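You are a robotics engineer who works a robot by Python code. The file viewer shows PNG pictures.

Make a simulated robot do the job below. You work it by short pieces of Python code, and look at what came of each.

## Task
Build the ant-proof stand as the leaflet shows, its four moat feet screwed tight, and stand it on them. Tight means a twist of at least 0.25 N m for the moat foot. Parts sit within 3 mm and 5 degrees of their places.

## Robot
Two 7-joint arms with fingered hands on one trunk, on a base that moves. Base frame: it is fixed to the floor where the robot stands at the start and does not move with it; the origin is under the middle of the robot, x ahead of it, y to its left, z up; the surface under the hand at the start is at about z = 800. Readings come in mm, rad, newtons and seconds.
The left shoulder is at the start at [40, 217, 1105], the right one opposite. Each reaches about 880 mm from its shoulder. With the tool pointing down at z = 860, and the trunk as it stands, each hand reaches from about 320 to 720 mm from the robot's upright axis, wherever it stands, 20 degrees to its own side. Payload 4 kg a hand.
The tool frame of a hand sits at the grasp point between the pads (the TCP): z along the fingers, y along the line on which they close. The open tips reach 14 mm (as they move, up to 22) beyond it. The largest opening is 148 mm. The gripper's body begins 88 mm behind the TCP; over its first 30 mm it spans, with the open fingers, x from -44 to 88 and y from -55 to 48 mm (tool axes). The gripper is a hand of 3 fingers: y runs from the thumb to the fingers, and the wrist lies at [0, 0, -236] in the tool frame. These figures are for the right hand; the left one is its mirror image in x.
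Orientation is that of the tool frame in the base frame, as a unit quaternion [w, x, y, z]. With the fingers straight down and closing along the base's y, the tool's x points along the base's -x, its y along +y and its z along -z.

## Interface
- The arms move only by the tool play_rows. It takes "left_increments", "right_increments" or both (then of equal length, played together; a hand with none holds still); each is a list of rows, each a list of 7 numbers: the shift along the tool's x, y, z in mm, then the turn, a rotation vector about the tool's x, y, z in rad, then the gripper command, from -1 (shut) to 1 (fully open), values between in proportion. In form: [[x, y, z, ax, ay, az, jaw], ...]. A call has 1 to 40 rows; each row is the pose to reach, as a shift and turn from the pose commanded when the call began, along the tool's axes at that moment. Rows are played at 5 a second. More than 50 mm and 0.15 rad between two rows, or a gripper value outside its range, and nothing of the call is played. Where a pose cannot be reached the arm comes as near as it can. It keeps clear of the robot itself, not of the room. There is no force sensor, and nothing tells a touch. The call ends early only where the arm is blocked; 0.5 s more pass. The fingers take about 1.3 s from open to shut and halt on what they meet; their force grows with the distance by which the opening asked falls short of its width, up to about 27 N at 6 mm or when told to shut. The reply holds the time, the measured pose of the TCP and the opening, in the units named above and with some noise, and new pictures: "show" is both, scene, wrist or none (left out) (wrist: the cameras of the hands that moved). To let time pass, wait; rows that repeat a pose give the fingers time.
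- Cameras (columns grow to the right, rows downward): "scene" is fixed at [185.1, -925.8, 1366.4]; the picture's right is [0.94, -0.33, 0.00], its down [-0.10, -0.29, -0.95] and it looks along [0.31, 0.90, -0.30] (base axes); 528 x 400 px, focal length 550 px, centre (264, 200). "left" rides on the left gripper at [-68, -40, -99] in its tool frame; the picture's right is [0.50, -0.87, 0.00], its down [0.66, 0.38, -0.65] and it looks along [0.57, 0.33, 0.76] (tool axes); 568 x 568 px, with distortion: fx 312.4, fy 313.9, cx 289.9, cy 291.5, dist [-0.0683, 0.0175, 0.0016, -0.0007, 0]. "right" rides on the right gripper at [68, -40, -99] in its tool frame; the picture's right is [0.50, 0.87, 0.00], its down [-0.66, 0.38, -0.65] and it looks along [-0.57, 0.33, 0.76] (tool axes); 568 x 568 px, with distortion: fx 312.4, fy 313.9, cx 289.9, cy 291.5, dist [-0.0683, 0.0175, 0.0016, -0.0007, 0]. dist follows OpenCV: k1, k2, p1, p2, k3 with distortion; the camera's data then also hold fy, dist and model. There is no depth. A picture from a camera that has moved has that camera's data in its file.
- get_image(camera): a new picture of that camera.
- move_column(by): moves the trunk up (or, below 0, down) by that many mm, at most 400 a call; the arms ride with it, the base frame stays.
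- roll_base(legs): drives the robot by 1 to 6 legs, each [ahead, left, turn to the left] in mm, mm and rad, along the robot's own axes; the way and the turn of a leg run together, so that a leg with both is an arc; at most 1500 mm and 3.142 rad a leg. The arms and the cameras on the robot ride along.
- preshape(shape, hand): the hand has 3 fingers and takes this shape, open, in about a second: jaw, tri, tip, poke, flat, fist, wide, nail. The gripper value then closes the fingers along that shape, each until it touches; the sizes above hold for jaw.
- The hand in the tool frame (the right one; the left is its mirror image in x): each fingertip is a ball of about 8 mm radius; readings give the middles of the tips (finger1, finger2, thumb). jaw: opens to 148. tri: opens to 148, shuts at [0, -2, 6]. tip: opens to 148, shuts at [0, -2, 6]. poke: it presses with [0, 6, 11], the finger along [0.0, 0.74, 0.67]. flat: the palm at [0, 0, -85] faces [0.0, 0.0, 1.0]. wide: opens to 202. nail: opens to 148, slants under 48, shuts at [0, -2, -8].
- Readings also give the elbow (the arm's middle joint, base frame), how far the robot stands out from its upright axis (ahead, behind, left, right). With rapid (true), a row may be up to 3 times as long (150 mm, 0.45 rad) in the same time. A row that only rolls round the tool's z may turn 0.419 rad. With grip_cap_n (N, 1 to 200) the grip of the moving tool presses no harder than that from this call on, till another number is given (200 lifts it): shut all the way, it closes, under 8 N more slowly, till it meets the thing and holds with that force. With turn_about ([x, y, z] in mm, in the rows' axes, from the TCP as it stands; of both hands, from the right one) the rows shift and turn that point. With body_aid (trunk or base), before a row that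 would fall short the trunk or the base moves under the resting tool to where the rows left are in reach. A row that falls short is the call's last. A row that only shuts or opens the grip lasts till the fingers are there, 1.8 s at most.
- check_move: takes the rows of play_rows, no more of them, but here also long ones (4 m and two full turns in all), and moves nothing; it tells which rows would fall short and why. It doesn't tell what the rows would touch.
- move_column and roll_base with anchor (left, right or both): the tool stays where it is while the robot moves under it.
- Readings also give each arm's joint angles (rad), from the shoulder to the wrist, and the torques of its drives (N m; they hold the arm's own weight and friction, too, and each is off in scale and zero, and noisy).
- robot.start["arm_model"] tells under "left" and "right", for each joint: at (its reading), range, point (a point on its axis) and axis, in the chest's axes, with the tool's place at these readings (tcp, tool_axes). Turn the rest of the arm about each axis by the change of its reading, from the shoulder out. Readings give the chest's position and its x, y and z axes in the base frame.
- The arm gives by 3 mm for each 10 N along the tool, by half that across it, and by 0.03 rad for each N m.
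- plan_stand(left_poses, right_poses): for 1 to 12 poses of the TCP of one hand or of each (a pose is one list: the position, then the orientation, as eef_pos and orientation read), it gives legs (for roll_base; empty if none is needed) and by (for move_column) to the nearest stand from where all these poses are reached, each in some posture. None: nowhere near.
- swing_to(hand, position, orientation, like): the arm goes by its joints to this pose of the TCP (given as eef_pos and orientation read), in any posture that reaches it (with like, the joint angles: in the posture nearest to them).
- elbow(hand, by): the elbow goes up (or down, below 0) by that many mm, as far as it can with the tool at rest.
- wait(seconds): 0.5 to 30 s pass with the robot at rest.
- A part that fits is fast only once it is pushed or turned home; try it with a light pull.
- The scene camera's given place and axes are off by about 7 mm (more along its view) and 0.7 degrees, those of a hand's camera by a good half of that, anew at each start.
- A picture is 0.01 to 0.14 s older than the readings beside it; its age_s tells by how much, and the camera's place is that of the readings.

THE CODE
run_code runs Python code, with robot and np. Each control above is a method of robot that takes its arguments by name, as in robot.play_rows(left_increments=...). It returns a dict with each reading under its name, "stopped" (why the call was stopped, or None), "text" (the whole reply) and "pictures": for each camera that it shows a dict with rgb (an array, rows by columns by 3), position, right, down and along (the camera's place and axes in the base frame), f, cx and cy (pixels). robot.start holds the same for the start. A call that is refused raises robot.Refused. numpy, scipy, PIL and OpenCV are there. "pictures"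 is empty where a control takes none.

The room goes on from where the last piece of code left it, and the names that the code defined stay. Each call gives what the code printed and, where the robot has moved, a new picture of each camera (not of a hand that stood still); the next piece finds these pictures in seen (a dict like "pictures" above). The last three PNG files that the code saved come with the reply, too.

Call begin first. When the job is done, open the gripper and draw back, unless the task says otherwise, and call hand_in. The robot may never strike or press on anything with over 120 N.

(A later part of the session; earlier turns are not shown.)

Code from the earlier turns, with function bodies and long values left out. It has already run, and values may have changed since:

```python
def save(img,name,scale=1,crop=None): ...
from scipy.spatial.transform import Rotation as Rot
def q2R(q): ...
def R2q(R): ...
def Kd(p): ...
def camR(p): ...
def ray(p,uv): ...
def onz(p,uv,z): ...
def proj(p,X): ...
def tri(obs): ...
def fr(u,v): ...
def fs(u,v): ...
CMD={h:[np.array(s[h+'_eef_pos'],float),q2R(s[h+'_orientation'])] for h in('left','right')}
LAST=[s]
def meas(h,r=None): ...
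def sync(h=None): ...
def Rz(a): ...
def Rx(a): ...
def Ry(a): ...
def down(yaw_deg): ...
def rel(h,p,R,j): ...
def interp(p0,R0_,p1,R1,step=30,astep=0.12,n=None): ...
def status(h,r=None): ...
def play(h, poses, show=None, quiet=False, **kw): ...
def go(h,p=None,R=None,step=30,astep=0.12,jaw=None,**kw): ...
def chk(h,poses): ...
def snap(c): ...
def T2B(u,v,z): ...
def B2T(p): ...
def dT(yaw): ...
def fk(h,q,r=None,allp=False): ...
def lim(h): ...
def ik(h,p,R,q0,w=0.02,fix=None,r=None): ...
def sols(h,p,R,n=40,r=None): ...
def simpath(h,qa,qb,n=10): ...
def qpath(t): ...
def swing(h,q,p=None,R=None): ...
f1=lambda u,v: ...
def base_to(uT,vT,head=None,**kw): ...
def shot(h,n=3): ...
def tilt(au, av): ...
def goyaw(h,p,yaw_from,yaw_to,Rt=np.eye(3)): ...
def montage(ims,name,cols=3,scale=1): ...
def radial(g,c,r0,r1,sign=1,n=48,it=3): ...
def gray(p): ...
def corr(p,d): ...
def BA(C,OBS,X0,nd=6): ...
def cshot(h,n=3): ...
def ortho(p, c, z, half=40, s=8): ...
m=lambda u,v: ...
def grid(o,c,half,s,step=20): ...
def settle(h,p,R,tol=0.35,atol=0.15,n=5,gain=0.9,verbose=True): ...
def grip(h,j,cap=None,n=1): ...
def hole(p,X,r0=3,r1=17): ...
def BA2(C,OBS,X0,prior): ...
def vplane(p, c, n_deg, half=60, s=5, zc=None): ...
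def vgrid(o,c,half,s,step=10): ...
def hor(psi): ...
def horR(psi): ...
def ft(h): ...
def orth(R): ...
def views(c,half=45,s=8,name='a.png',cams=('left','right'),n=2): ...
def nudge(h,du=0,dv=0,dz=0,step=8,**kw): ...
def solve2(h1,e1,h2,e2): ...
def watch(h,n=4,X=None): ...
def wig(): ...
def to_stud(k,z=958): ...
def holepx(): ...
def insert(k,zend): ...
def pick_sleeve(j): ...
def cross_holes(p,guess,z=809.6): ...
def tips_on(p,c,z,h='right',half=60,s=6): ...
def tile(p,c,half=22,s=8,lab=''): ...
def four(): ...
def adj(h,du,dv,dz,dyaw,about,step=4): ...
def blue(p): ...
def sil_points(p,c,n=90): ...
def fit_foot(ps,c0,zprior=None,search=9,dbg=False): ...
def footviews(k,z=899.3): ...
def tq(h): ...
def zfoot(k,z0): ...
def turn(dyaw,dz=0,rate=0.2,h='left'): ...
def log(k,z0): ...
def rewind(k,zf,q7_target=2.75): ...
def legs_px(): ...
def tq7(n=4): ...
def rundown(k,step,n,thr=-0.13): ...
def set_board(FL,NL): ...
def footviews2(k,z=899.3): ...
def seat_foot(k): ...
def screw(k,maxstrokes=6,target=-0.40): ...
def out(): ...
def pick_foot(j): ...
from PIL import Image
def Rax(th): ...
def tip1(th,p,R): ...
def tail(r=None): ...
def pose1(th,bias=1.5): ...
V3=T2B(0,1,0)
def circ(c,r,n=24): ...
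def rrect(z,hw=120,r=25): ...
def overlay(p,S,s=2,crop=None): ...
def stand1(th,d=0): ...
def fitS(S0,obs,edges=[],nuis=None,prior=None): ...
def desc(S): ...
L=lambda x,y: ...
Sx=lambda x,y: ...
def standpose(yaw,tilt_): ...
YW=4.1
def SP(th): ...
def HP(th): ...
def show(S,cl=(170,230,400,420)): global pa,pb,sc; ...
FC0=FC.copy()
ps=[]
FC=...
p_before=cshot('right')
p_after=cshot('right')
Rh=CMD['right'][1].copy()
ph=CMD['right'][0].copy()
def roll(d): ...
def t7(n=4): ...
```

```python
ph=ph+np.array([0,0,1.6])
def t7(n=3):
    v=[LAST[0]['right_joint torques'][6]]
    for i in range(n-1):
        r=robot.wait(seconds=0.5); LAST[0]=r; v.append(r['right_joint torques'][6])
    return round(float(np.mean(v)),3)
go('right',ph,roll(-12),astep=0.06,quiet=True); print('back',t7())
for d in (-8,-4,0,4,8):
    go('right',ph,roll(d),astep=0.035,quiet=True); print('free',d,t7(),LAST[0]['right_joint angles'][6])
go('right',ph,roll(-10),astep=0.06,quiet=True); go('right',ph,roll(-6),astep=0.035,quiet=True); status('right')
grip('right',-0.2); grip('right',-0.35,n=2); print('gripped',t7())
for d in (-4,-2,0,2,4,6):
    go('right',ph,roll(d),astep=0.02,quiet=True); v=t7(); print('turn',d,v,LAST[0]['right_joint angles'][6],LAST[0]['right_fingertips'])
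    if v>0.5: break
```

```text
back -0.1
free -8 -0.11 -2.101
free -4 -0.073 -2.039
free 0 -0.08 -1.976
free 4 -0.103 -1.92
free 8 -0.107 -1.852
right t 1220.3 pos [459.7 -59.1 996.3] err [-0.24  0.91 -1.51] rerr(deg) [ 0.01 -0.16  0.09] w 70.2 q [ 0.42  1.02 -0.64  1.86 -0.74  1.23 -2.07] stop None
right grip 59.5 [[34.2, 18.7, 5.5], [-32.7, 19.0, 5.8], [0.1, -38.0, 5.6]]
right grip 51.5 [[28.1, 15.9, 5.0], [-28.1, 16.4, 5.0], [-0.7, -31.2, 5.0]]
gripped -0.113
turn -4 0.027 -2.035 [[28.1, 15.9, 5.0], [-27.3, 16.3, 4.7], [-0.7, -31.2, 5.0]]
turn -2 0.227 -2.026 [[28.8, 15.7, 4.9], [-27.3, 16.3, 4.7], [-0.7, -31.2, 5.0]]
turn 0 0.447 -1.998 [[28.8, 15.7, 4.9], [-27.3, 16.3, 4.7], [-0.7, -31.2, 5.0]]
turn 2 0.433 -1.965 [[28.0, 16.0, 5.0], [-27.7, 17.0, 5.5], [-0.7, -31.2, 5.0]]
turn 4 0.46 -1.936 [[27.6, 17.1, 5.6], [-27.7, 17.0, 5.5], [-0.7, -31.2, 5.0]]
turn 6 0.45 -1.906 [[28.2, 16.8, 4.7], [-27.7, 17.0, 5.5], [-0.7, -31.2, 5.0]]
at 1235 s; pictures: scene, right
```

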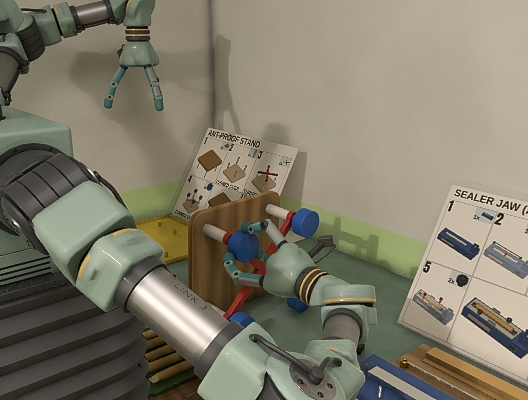

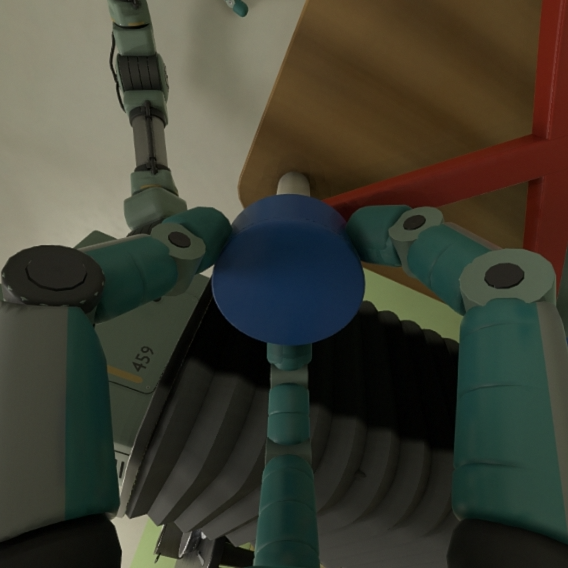

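```python
go('right',ph,roll(2),astep=0.03,quiet=True); print(t7(2))
grip('right',-0.2); grip('right',0.05)
Rc=CMD['right'][1]
go('right',ph-40*Rc[:,2],Rc,step=8); tail()
go('right',CMD['right'][0]+np.array([0,0,60]),Rc,step=15); tail()
Rp=tilt(0,0)@dT(180+YW)
go('right',T2B(470,-215,1130),tilt(45,0)@Rp,step=15,astep=0.08); tail()
go('right',T2B(483,-108,1130),Rp,step=15,astep=0.08); tail()
S2=SP(93.7); show(S2,(170,250,400,480))
```

```text
0.22
right grip 56.8 [[29.6, 19.9, 5.8], [-31.8, 16.6, 5.9], [-0.3, -34.1, 5.5]]
right grip 76.8 [[39.5, 24.5, 6.2], [-39.9, 22.5, 6.4], [0.0, -46.3, 5.2]]
right t 1240.0 pos [475.6 -96.1 994. ] err [-0.57  0.2   0.58] rerr(deg) [-0.2  -0.14 -0.12] w 76.8 q [ 0.42  1.09 -0.65  1.78 -0.7   1.36 -2.05] stop None
["right joints allow a turn about the tool's z of: [5.934, -1.222]"] elbR [ 159. -599. 1004.]
right t 1241.3 pos [ 476.4  -96.2 1054.1] err [0.23 0.1  0.68] rerr(deg) [-0.27 -0.17  0.06] w 76.8 q [ 0.49  1.15 -0.6   1.87 -0.64  1.3  -1.9 ] stop None
["right joints allow a turn about the tool's z of: [5.411, -1.396]"] elbR [ 162. -611. 1030.]
right t 1244.2 pos [ 515.6  -26.8 1129.6] err [-0.39  2.79 -0.4 ] rerr(deg) [-0.18 -0.01 -0.13] w 76.9 q [ 1.51  0.93 -1.02  1.87 -1.53  1.67 -1.12] stop None
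["right joints allow a turn about the tool's z of: [4.189, -1.745]"] elbR [ 300. -562. 1164.]
right t 1246.8 pos [ 490.4   76.2 1129.8] err [ 1.16  1.37 -0.2 ] rerr(deg) [-0.   -0.    0.03] w 76.9 q [ 2.    0.31 -1.53  1.6  -1.89  2.13 -1.05] stop None
["right joints allow a turn about the tool's z of: [4.363, -1.92]"] elbR [ 383. -368. 1311.]
at 1247 s; pictures: scene, right, b.png, s.png, a.png
```

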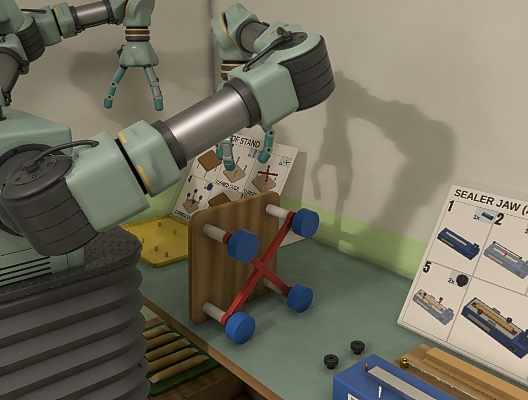

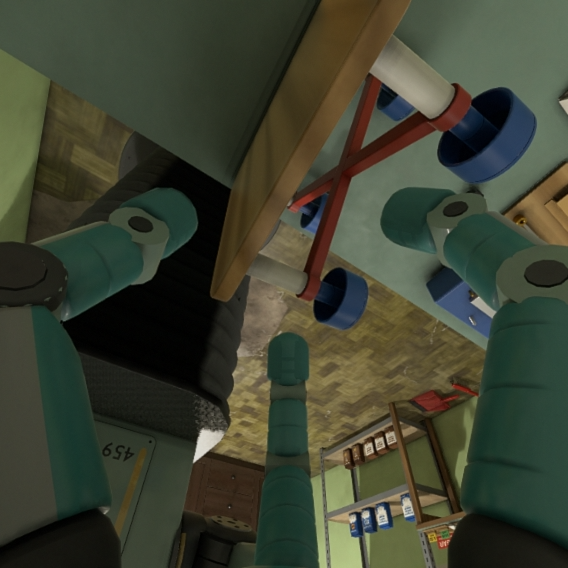

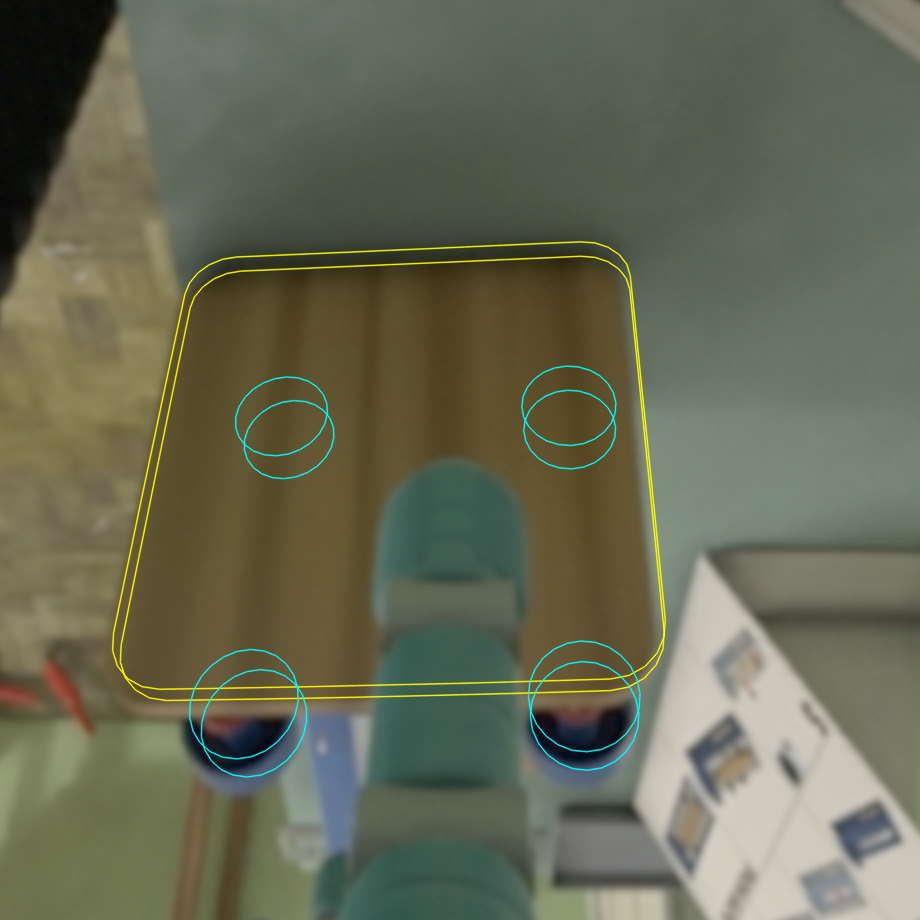

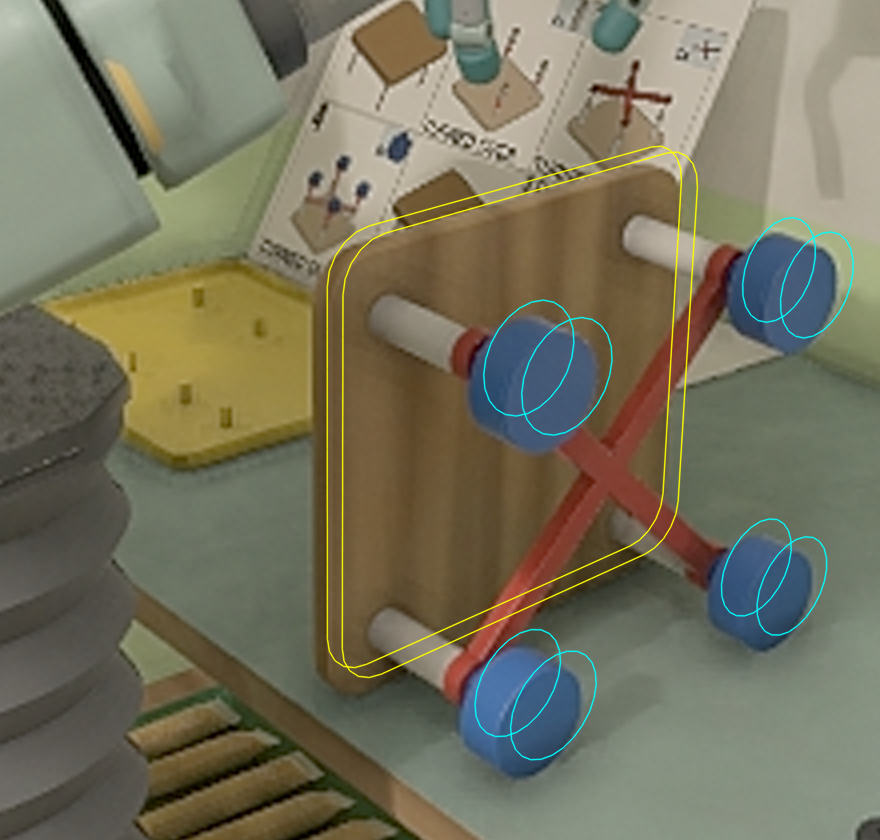

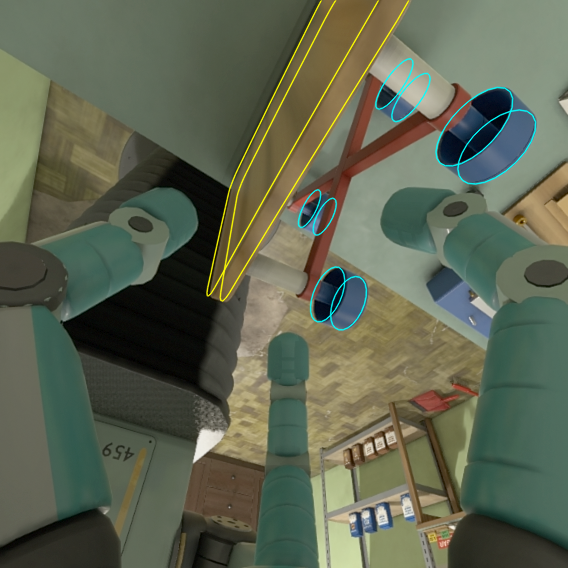

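```python
YW=4.7; FC=T2B(576.5,-74,800); S2=SP(93.7)
GH=np.array([[1,0,0],[0,0,1],[0,-1,0]],float).T
tcpl=np.array([0,93,10.7])
pp=S2[0]@tcpl+S2[1]; Rp=S2[0]@GH
print(B2T(pp), B2T(Rp[:,2]),B2T(Rp[:,1]))
go('right',pp-55*Rp[:,2],Rp,step=12,astep=0.04,jaw=-0.2)
pa0=cshot('right')
go('right',pp,Rp,step=7); tail(); ft('right'); tq('right')
pa=cshot('right')
Image.fromarray(np.hstack([overlay(pa0,S2,1),overlay(pa,S2,1)])).save('a.png')
```

```text
[ 483.82 -106.15 1012.64] [-0.01  0.06 -1.  ] [ 0.08 -0.99 -0.06]
right t 1249.3 pos [ 492.2   74.6 1067.6] err [1.31 0.94 0.07] rerr(deg) [-0.02 -0.15 -0.21] w 58.4 q [ 1.85  0.38 -1.51  1.72 -1.93  2.   -0.94] stop None
right t 1251.5 pos [ 489.    77.6 1013. ] err [-0.33  0.75  0.36] rerr(deg) [-0.02 -0.15 -0.1 ] w 58.4 q [ 1.75  0.38 -1.54  1.78 -1.99  1.91 -0.85] stop None
["right joints allow a turn about the tool's z of: [4.363, -2.094]"] elbR [ 404. -388. 1228.]
   w 58.4 [[32.0, 19.7, 6.3], [-32.3, 19.4, 5.7], [-0.5, -36.8, 5.9]]
  torques [17.43, -0.41, 6.47, -1.4, -0.23, -0.18, -0.04]
at 1251 s; pictures: scene, right, a.png
```

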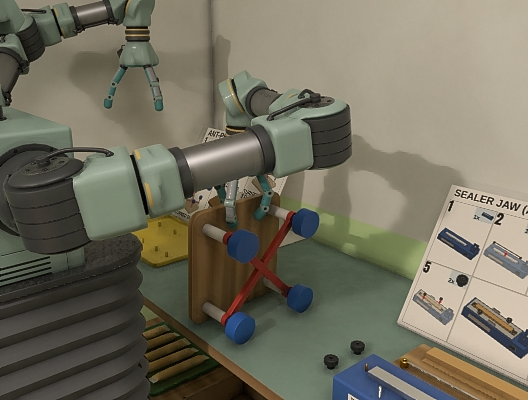

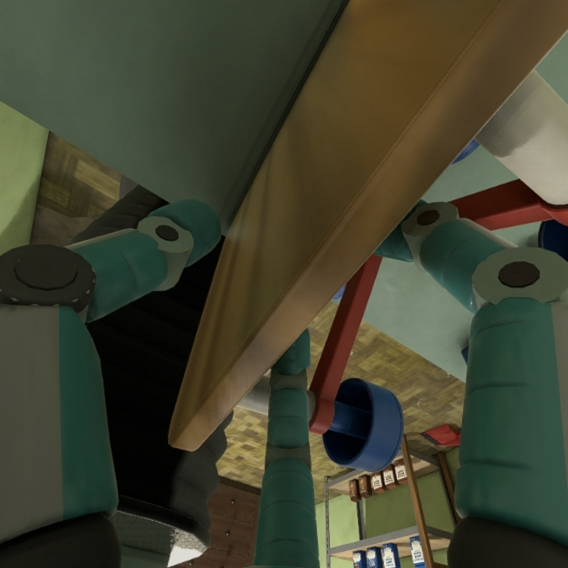

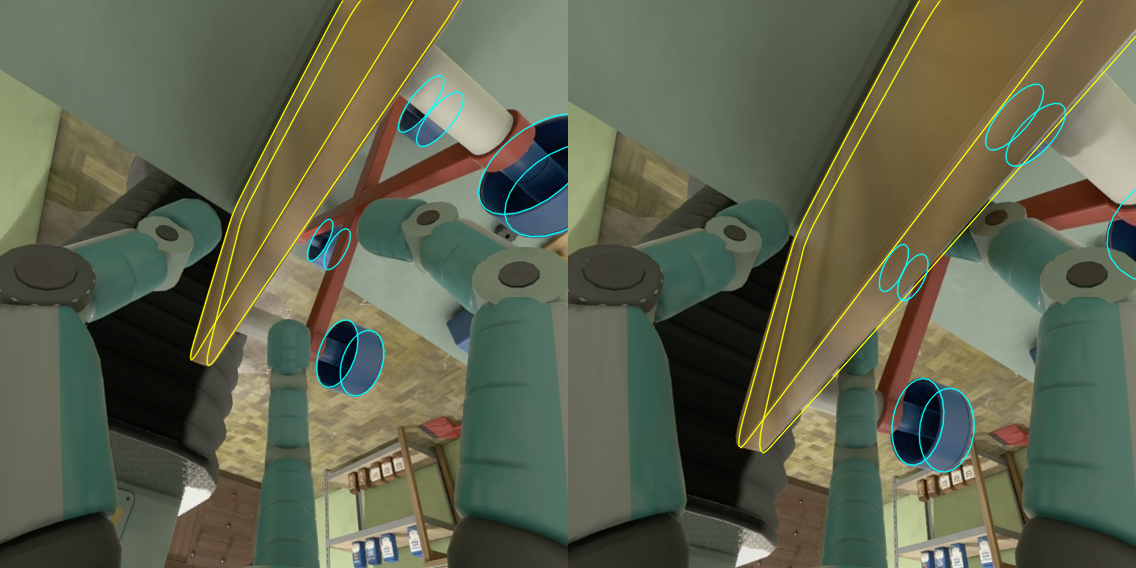

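```python
grip('right',-0.5); grip('right',-0.7); grip('right',-0.8); grip('right',-1,cap=25,n=2); status('right'); tq('right')
pa=cshot('right'); Image.fromarray(overlay(pa,S2,1)).save('a.png')
rim=np.array([0,-112.5,128.]); RIM=S2[0]@rim+S2[1]; print('rim',B2T(RIM))
def SP2(th,rimp,yaw):
    R=standpose(yaw,th); return R,rimp-R@rim
def HP2(th,rimp,yaw,lag=0):
    R,t=SP2(th,rimp,yaw); c=R@np.array([0,87,6.])+t
    Rh_=standpose(yaw,th-lag)@GH
    return c-Rh_@np.array([0,-4.7,6]),Rh_
print(B2T(HP2(93.7,RIM,YW)[0]))
RIM2=T2B(515,20,800)
path=[HP2(99,RIM,YW),HP2(99,RIM2,YW)]+[HP2(th,RIM2,YW,8*(th-99)/81) for th in (110,125,140,155,170,180)]
r=chk('right',path)
for p,R in path: print(B2T(p).round(),B2T(p-236*R[:,2]).round())
```

```text
right grip 36.8 [[21.5, 13.2, 5.7], [-23.0, 13.3, 6.2], [0.4, -25.8, 5.4]]
right grip 22.1 [[6.1, 7.9, 0.8], [-6.3, 7.9, 0.4], [0.4, -16.7, 4.7]]
right grip 21.8 [[6.1, 7.9, 0.8], [-4.5, 7.8, 1.7], [0.5, -16.8, 4.1]]
right grip 21.0 [[6.1, 7.9, 0.8], [-4.5, 7.8, 1.7], [0.5, -16.8, 4.1]]
right t 1255.7 pos [ 489.    77.4 1013.1] err [-0.33  0.55  0.46] rerr(deg) [-0.02 -0.15 -0.21] w 21.0 q [ 1.75  0.38 -1.54  1.78 -1.99  1.91 -0.85] stop None
  torques [17.74, -0.76, 6.67, -1.67, -0.16, -0.33, -0.12]
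rim [ 492.33 -209.6   800.  ]
[ 483.82 -106.15 1012.64]
every row is in reach
right fingertips at the last pose, as now bent (base frame): [[569.0, 23.0, 910.0], [559.0, 18.0, 910.0], [560.0, 26.0, 934.0]]
[ 485. -126. 1021.] [ 488. -163. 1254.]
[ 508.  103. 1021.] [ 511.   67. 1254.]
[ 512.   60. 1033.] [ 518.  -16. 1257.]
[ 517.   -2. 1036.] [ 527. -128. 1235.]
[ 522.  -62. 1022.] [ 536. -231. 1187.]
[ 526. -116.  994.] [ 543. -319. 1114.]
[ 530. -162.  952.] [ 548. -387. 1021.]
[ 532. -185.  918.] [ 551. -418.  951.]
at 1256 s; pictures: scene, right, a.png
```

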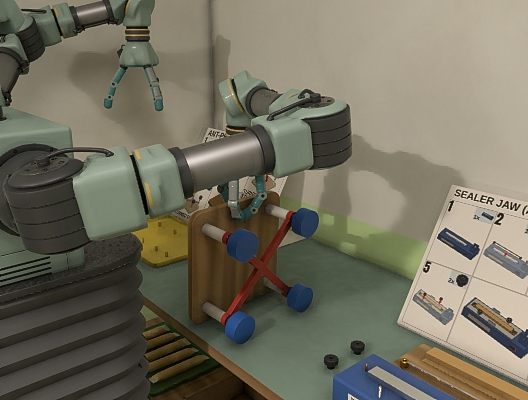

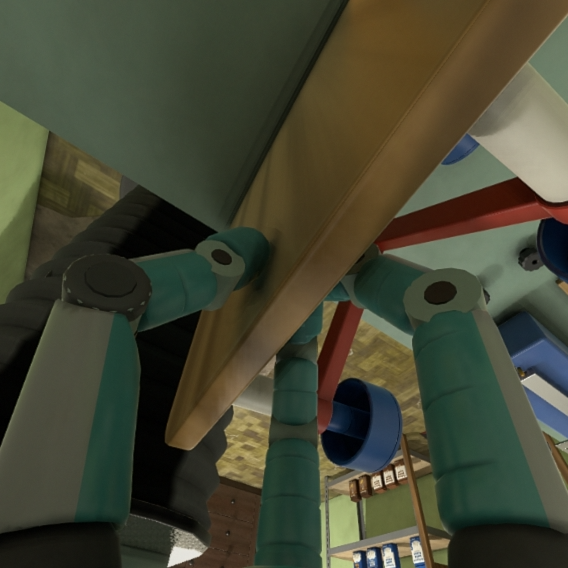

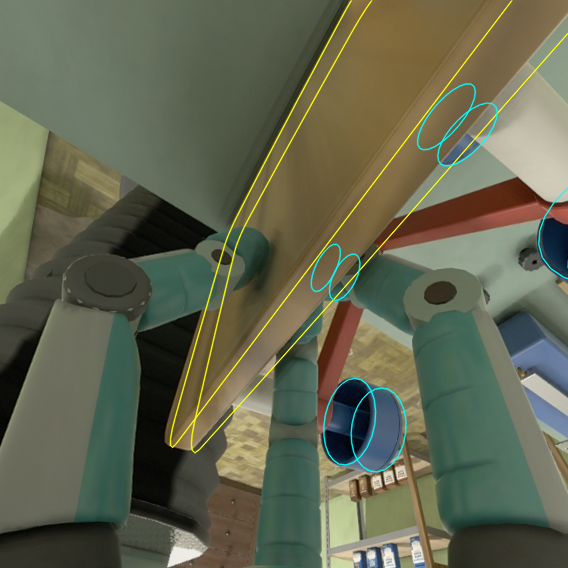

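```python
pref=cshot('right')
r=play('right',[HP2(th,RIM,YW) for th in (94.5,95.5,96.5,97.5,98.5,99.5,100)]); tail(); ft('right'); tq('right')
r=robot.wait(seconds=1); LAST[0]=r
show(SP2(100,RIM,YW),(170,250,400,480))
Image.fromarray(np.hstack([pref['rgb'],overlay(pa,SP2(100,RIM,YW),1)])).save('a.png')
```

```text
right t 1258.1 pos [ 499.    55.4 1021.9] err [-0.84  0.09 -0.85] rerr(deg) [-0.21 -0.1  -0.24] w 21.0 q [ 1.72  0.5  -1.47  1.82 -1.94  1.86 -0.9 ] stop None
["right joints allow a turn about the tool's z of: [4.363, -2.094]"] elbR [ 393. -434. 1213.]
   w 21.0 [[6.1, 7.9, 0.8], [-4.5, 7.8, 1.7], [0.5, -16.8, 4.1]]
  torques [21.5, -0.03, 9.21, -1.78, -0.07, -0.39, -0.04]
at 1259 s; pictures: scene, right, b.png, s.png, a.png
```

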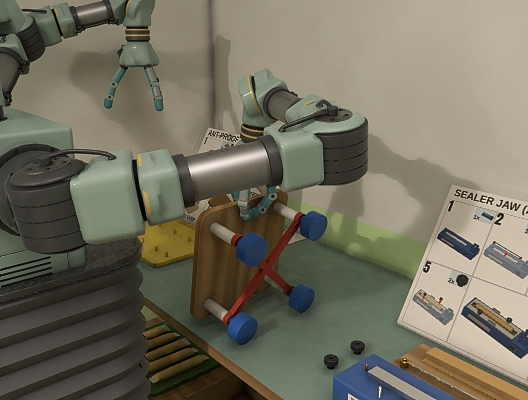

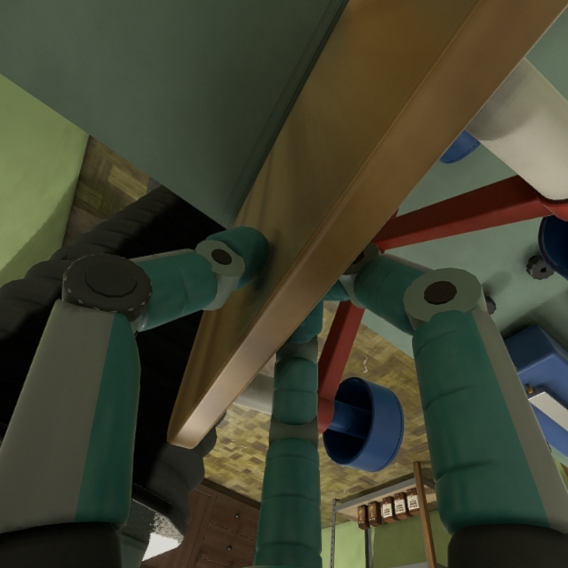

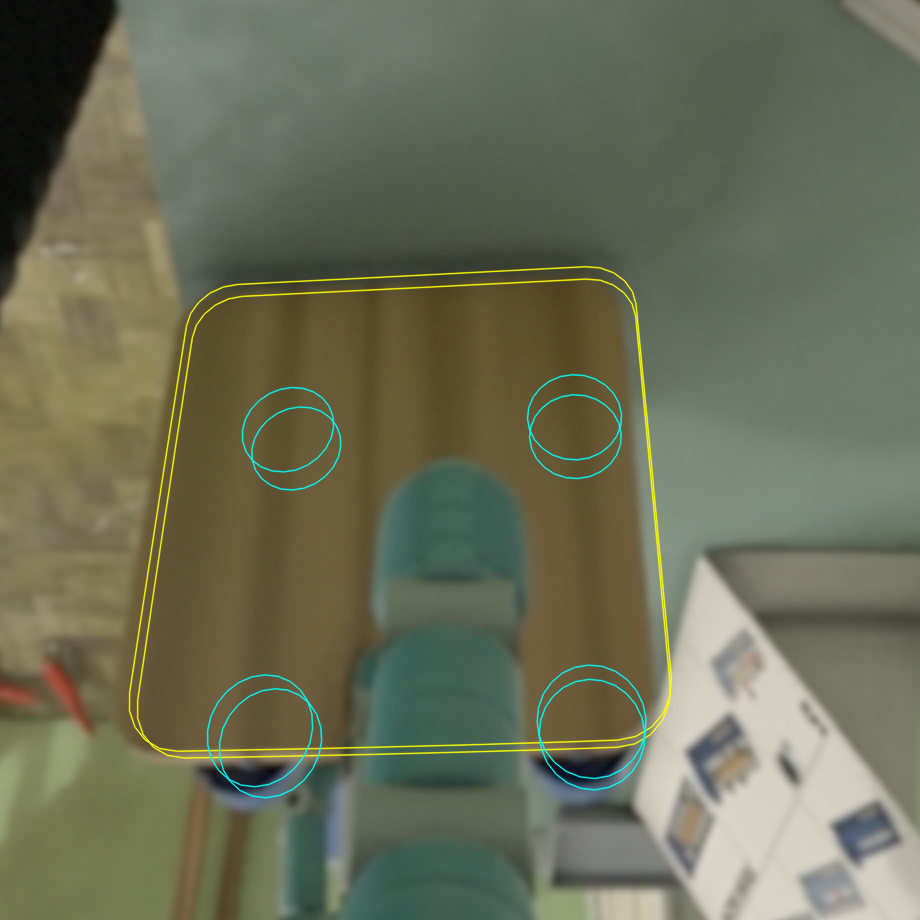

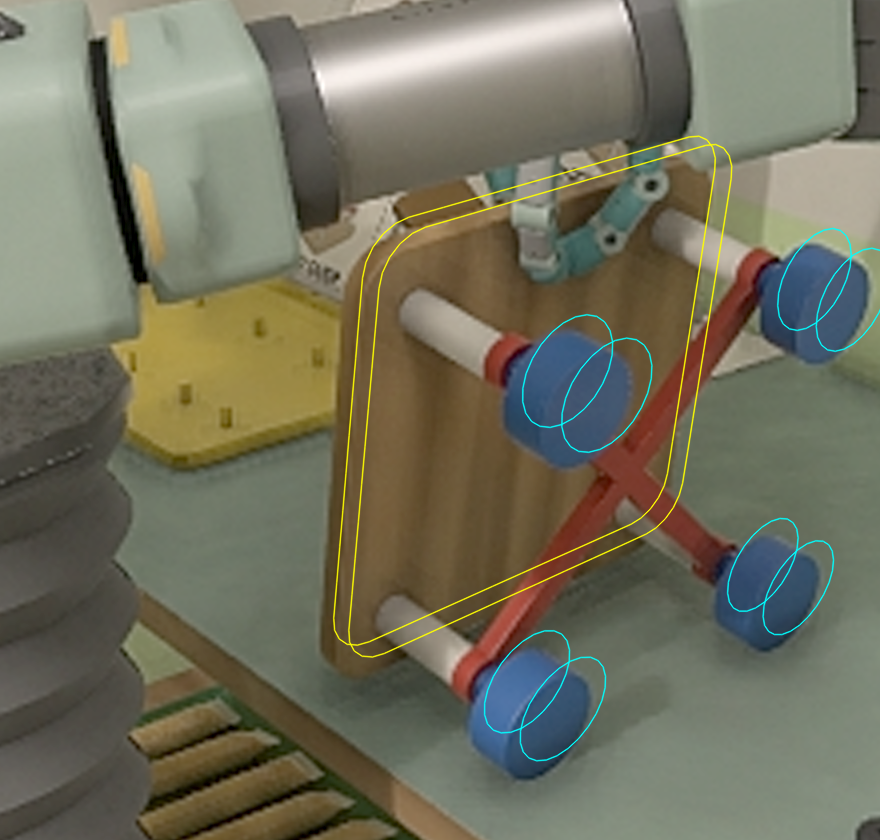

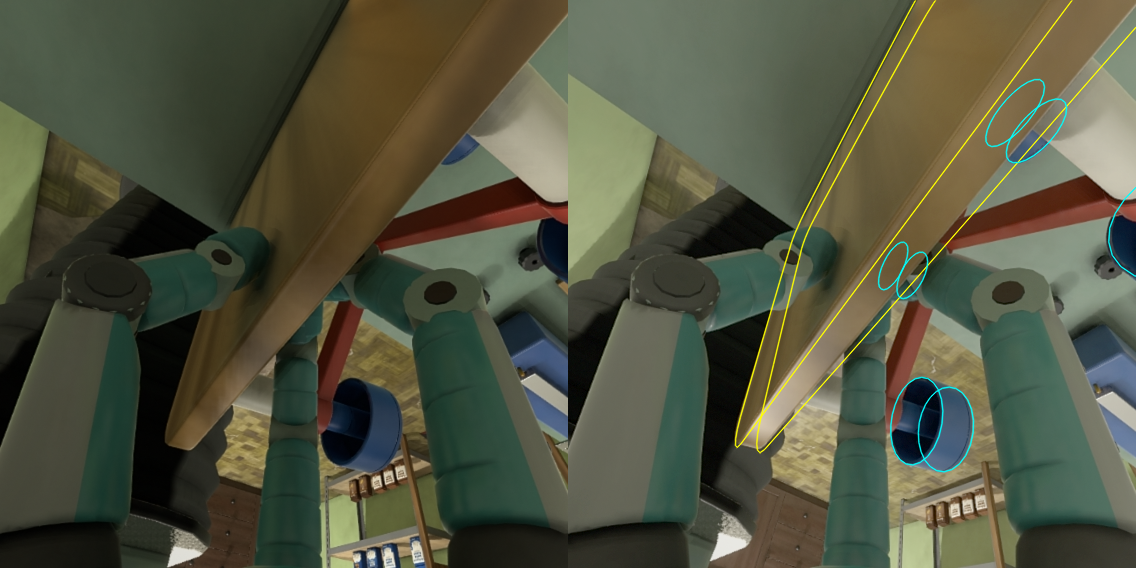

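```python
D=RIM2-RIM; Ld=np.linalg.norm(D); D/=Ld
r=play('right',[HP2(100,RIM+D*d,YW) for d in (1,3,6,10,15,20,25,30,35,40,45,50,54,57,59,60)]); tail(); ft('right'); tq('right')
Sm=SP2(100,RIM+D*60,YW); show(Sm,(170,230,400,460))
Image.fromarray(np.hstack([pref['rgb'],overlay(pa,Sm,1)])).save('a.png')
```

```text
right t 1262.6 pos [ 484.5  112.1 1022.8] err [ 0.86 -0.99  0.05] rerr(deg) [-0.21 -0.1  -0.24] w 21.0 q [ 1.69  0.34 -1.45  1.72 -2.    1.88 -0.85] stop None
["right joints allow a turn about the tool's z of: [4.363, -2.094]"] elbR [ 414. -379. 1214.]
   w 21.0 [[6.1, 7.9, 0.8], [-4.5, 7.8, 1.7], [0.5, -16.8, 4.1]]
  torques [22.63, -0.12, 9.45, -1.89, -0.04, -0.46, -0.14]
at 1263 s; pictures: scene, right, b.png, s.png, a.png
```

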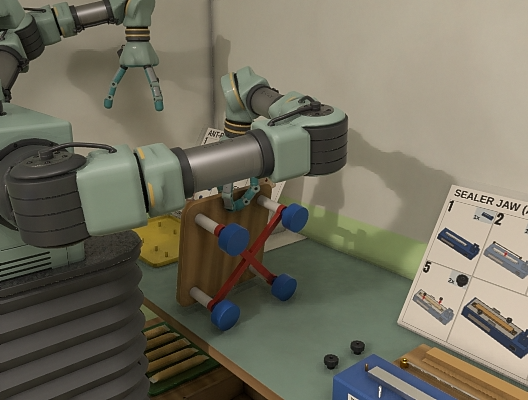

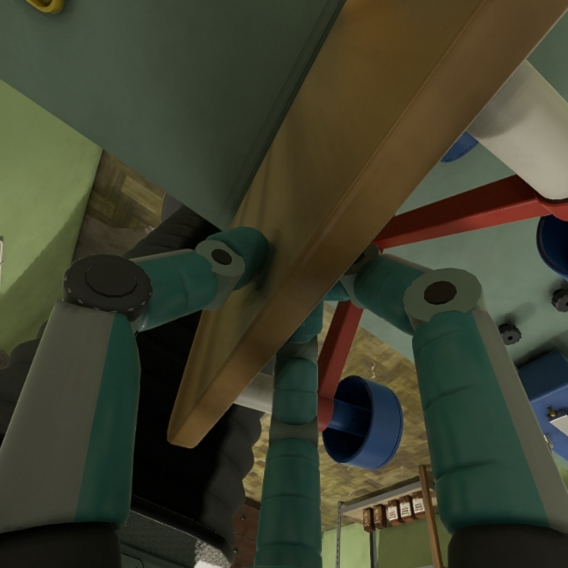

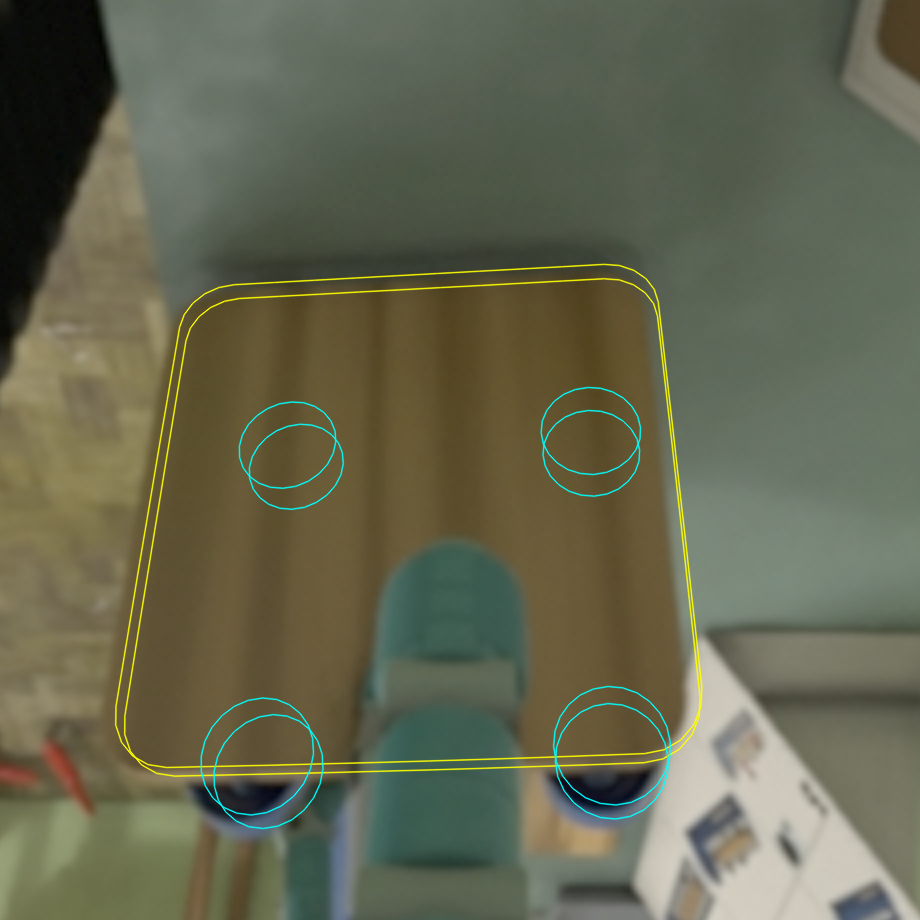

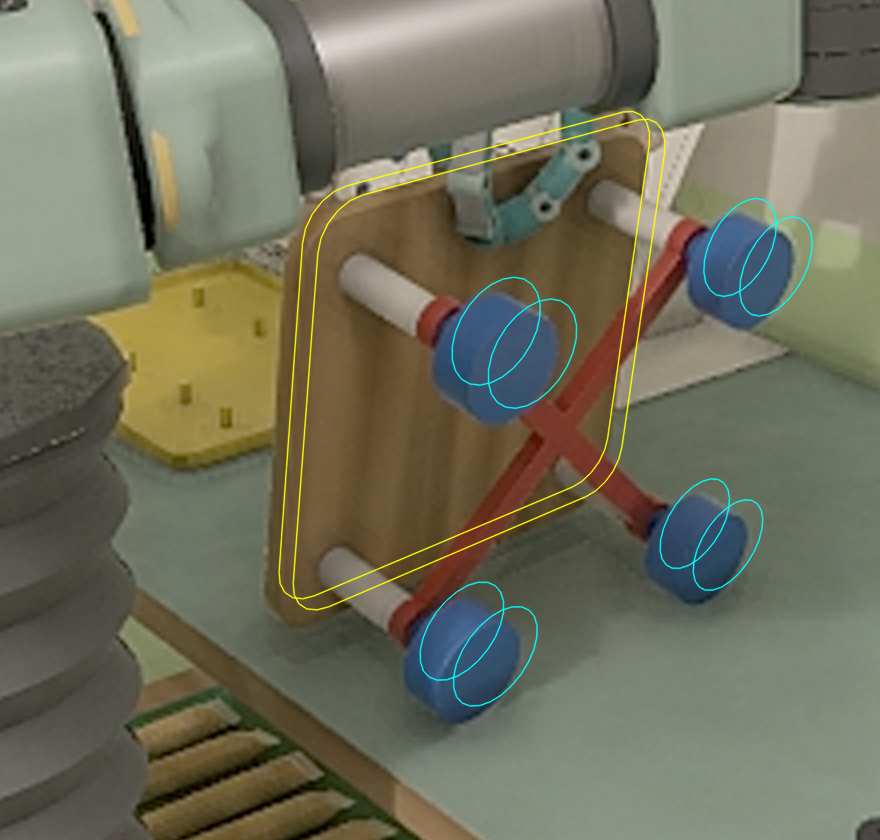

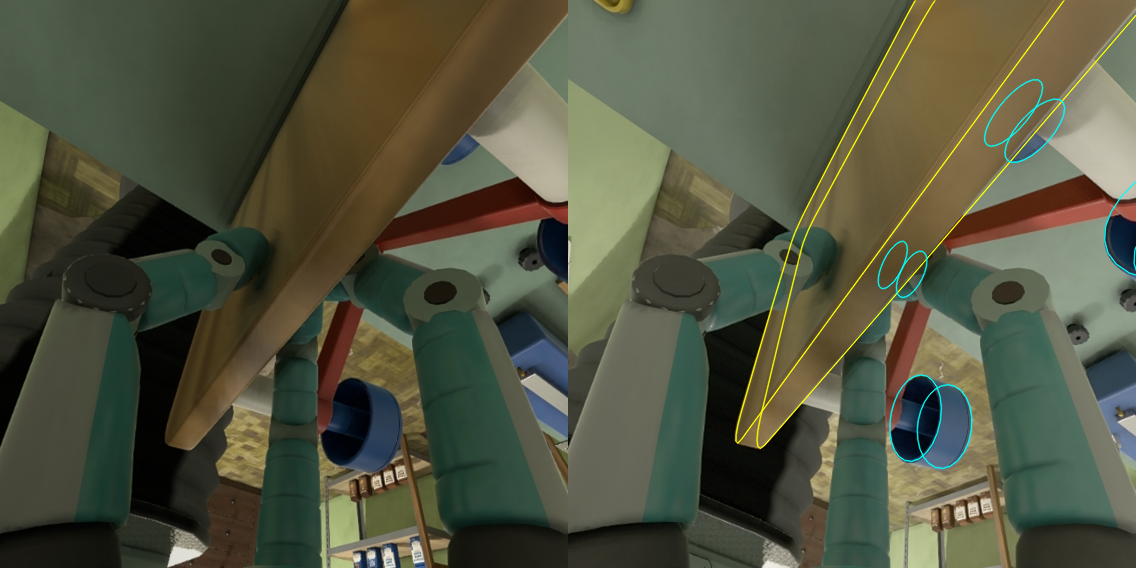

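```python
ds=np.r_[61,63,66,np.arange(71,Ld-8,6.5),Ld-6,Ld-3,Ld-1,Ld]
YW2=1.5
r=play('right',[HP2(100,RIM+D*d,YW+(YW2-YW)*(d-60)/(Ld-60)) for d in ds]); tail(); ft('right'); tq('right')
Sm=SP2(100,RIM2,YW2); show(Sm,(170,180,430,420))
Image.fromarray(np.hstack([pref['rgb'],overlay(pa,Sm,1)])).save('a.png')
```

```text
right t 1269.2 pos [ 441.1  281.1 1023.2] err [-0.52  1.8   0.45] rerr(deg) [0.05 0.1  0.03] w 21.0 q [ 1.72 -0.13 -1.49  1.19 -2.    1.83 -0.84] stop None
["right joints allow a turn about the tool's z of: [4.189, -2.094]"] elbR [ 415. -207. 1221.]
   w 21.0 [[6.1, 7.9, 0.8], [-4.5, 7.8, 1.7], [0.5, -16.8, 4.1]]
  torques [23.07, 1.15, 8.55, -1.63, -0.06, -0.45, -0.09]
at 1269 s; pictures: scene, right, b.png, s.png, a.png
```

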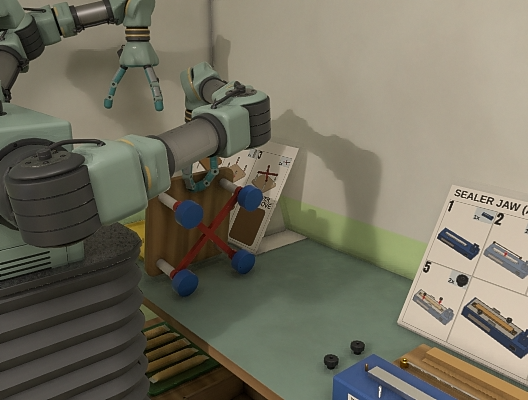

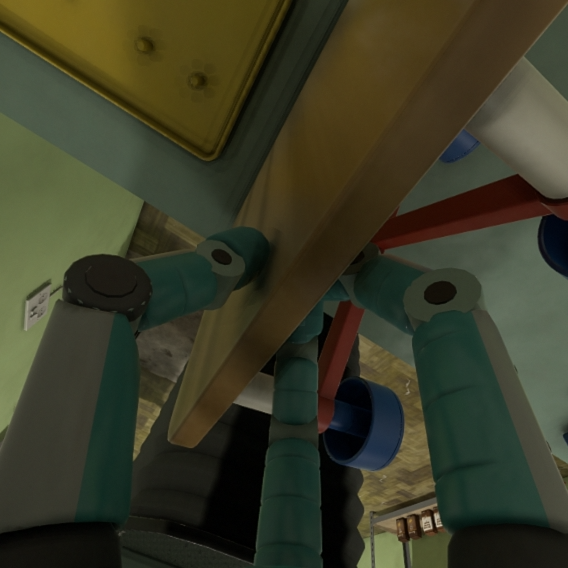

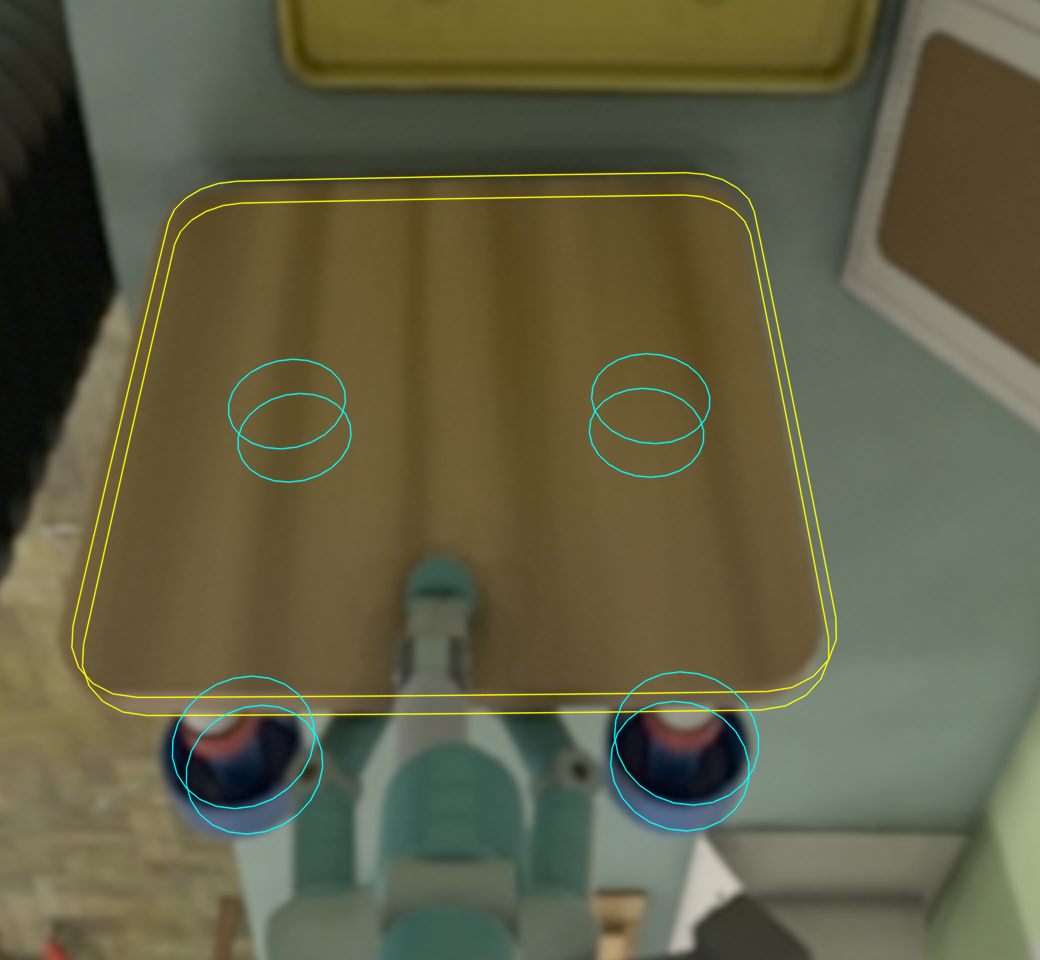

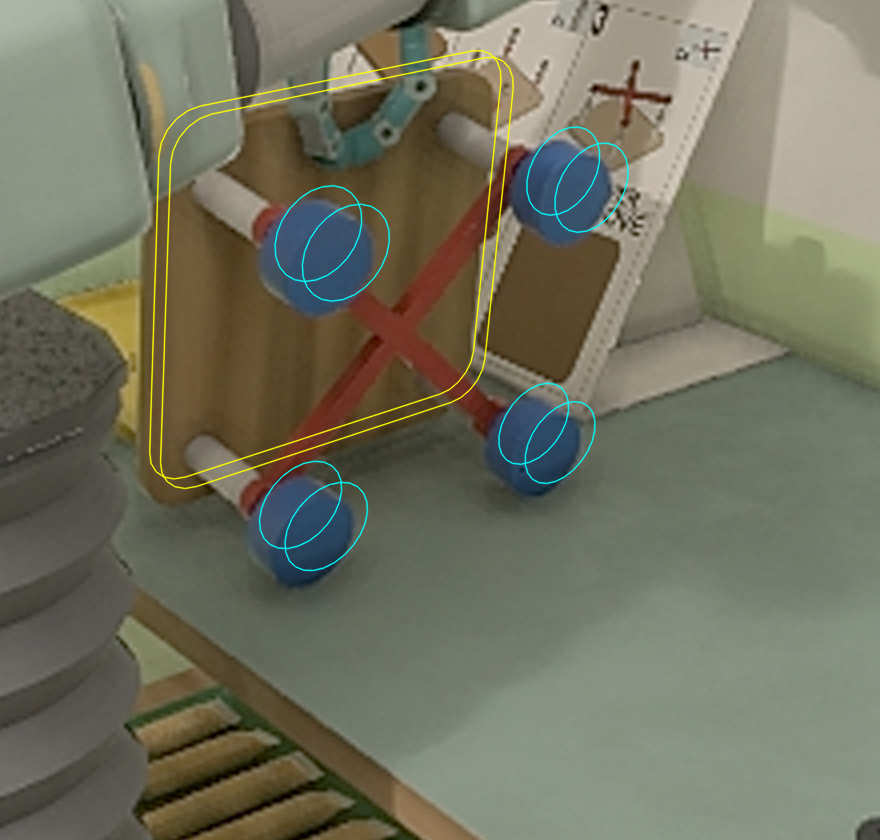

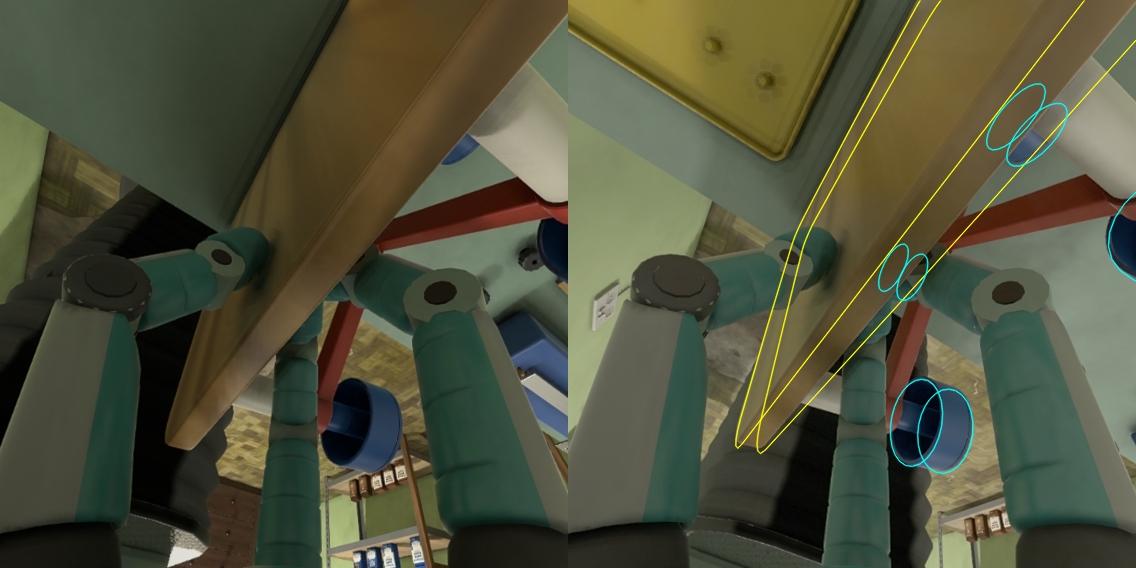

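```python
lagf=lambda th: 6*max(0,th-130)/50
r=play('right',[HP2(th,RIM2,YW2,lagf(th)) for th in np.r_[100.5,101.5,np.arange(103,144,2),144.3,145]]); tail(); ft('right'); tq('right')
Sm=SP2(145,RIM2,YW2); show(Sm,(170,200,430,440))
Image.fromarray(np.hstack([pref['rgb'],overlay(pa,Sm,1)])).save('a.png')
```

```text
right t 1274.9 pos [ 513.3  109.9 1021.3] err [ 1.58 -2.64  7.1 ] rerr(deg) [ 0.16 -0.09 -0.15] w 20.8 q [ 1.17  0.62 -0.97  1.78 -1.74  1.4  -0.98] stop None
["right joints allow a turn about the tool's z of: [4.538, -1.92]"] elbR [ 356. -476. 1063.]
   w 20.8 [[4.4, 6.6, 1.6], [-4.9, 7.2, 0.4], [0.2, -17.2, 4.3]]
  torques [12.62, 0.8, 2.72, 0.58, -0.24, 0.09, -0.18]
at 1275 s; pictures: scene, right, b.png, s.png, a.png
```

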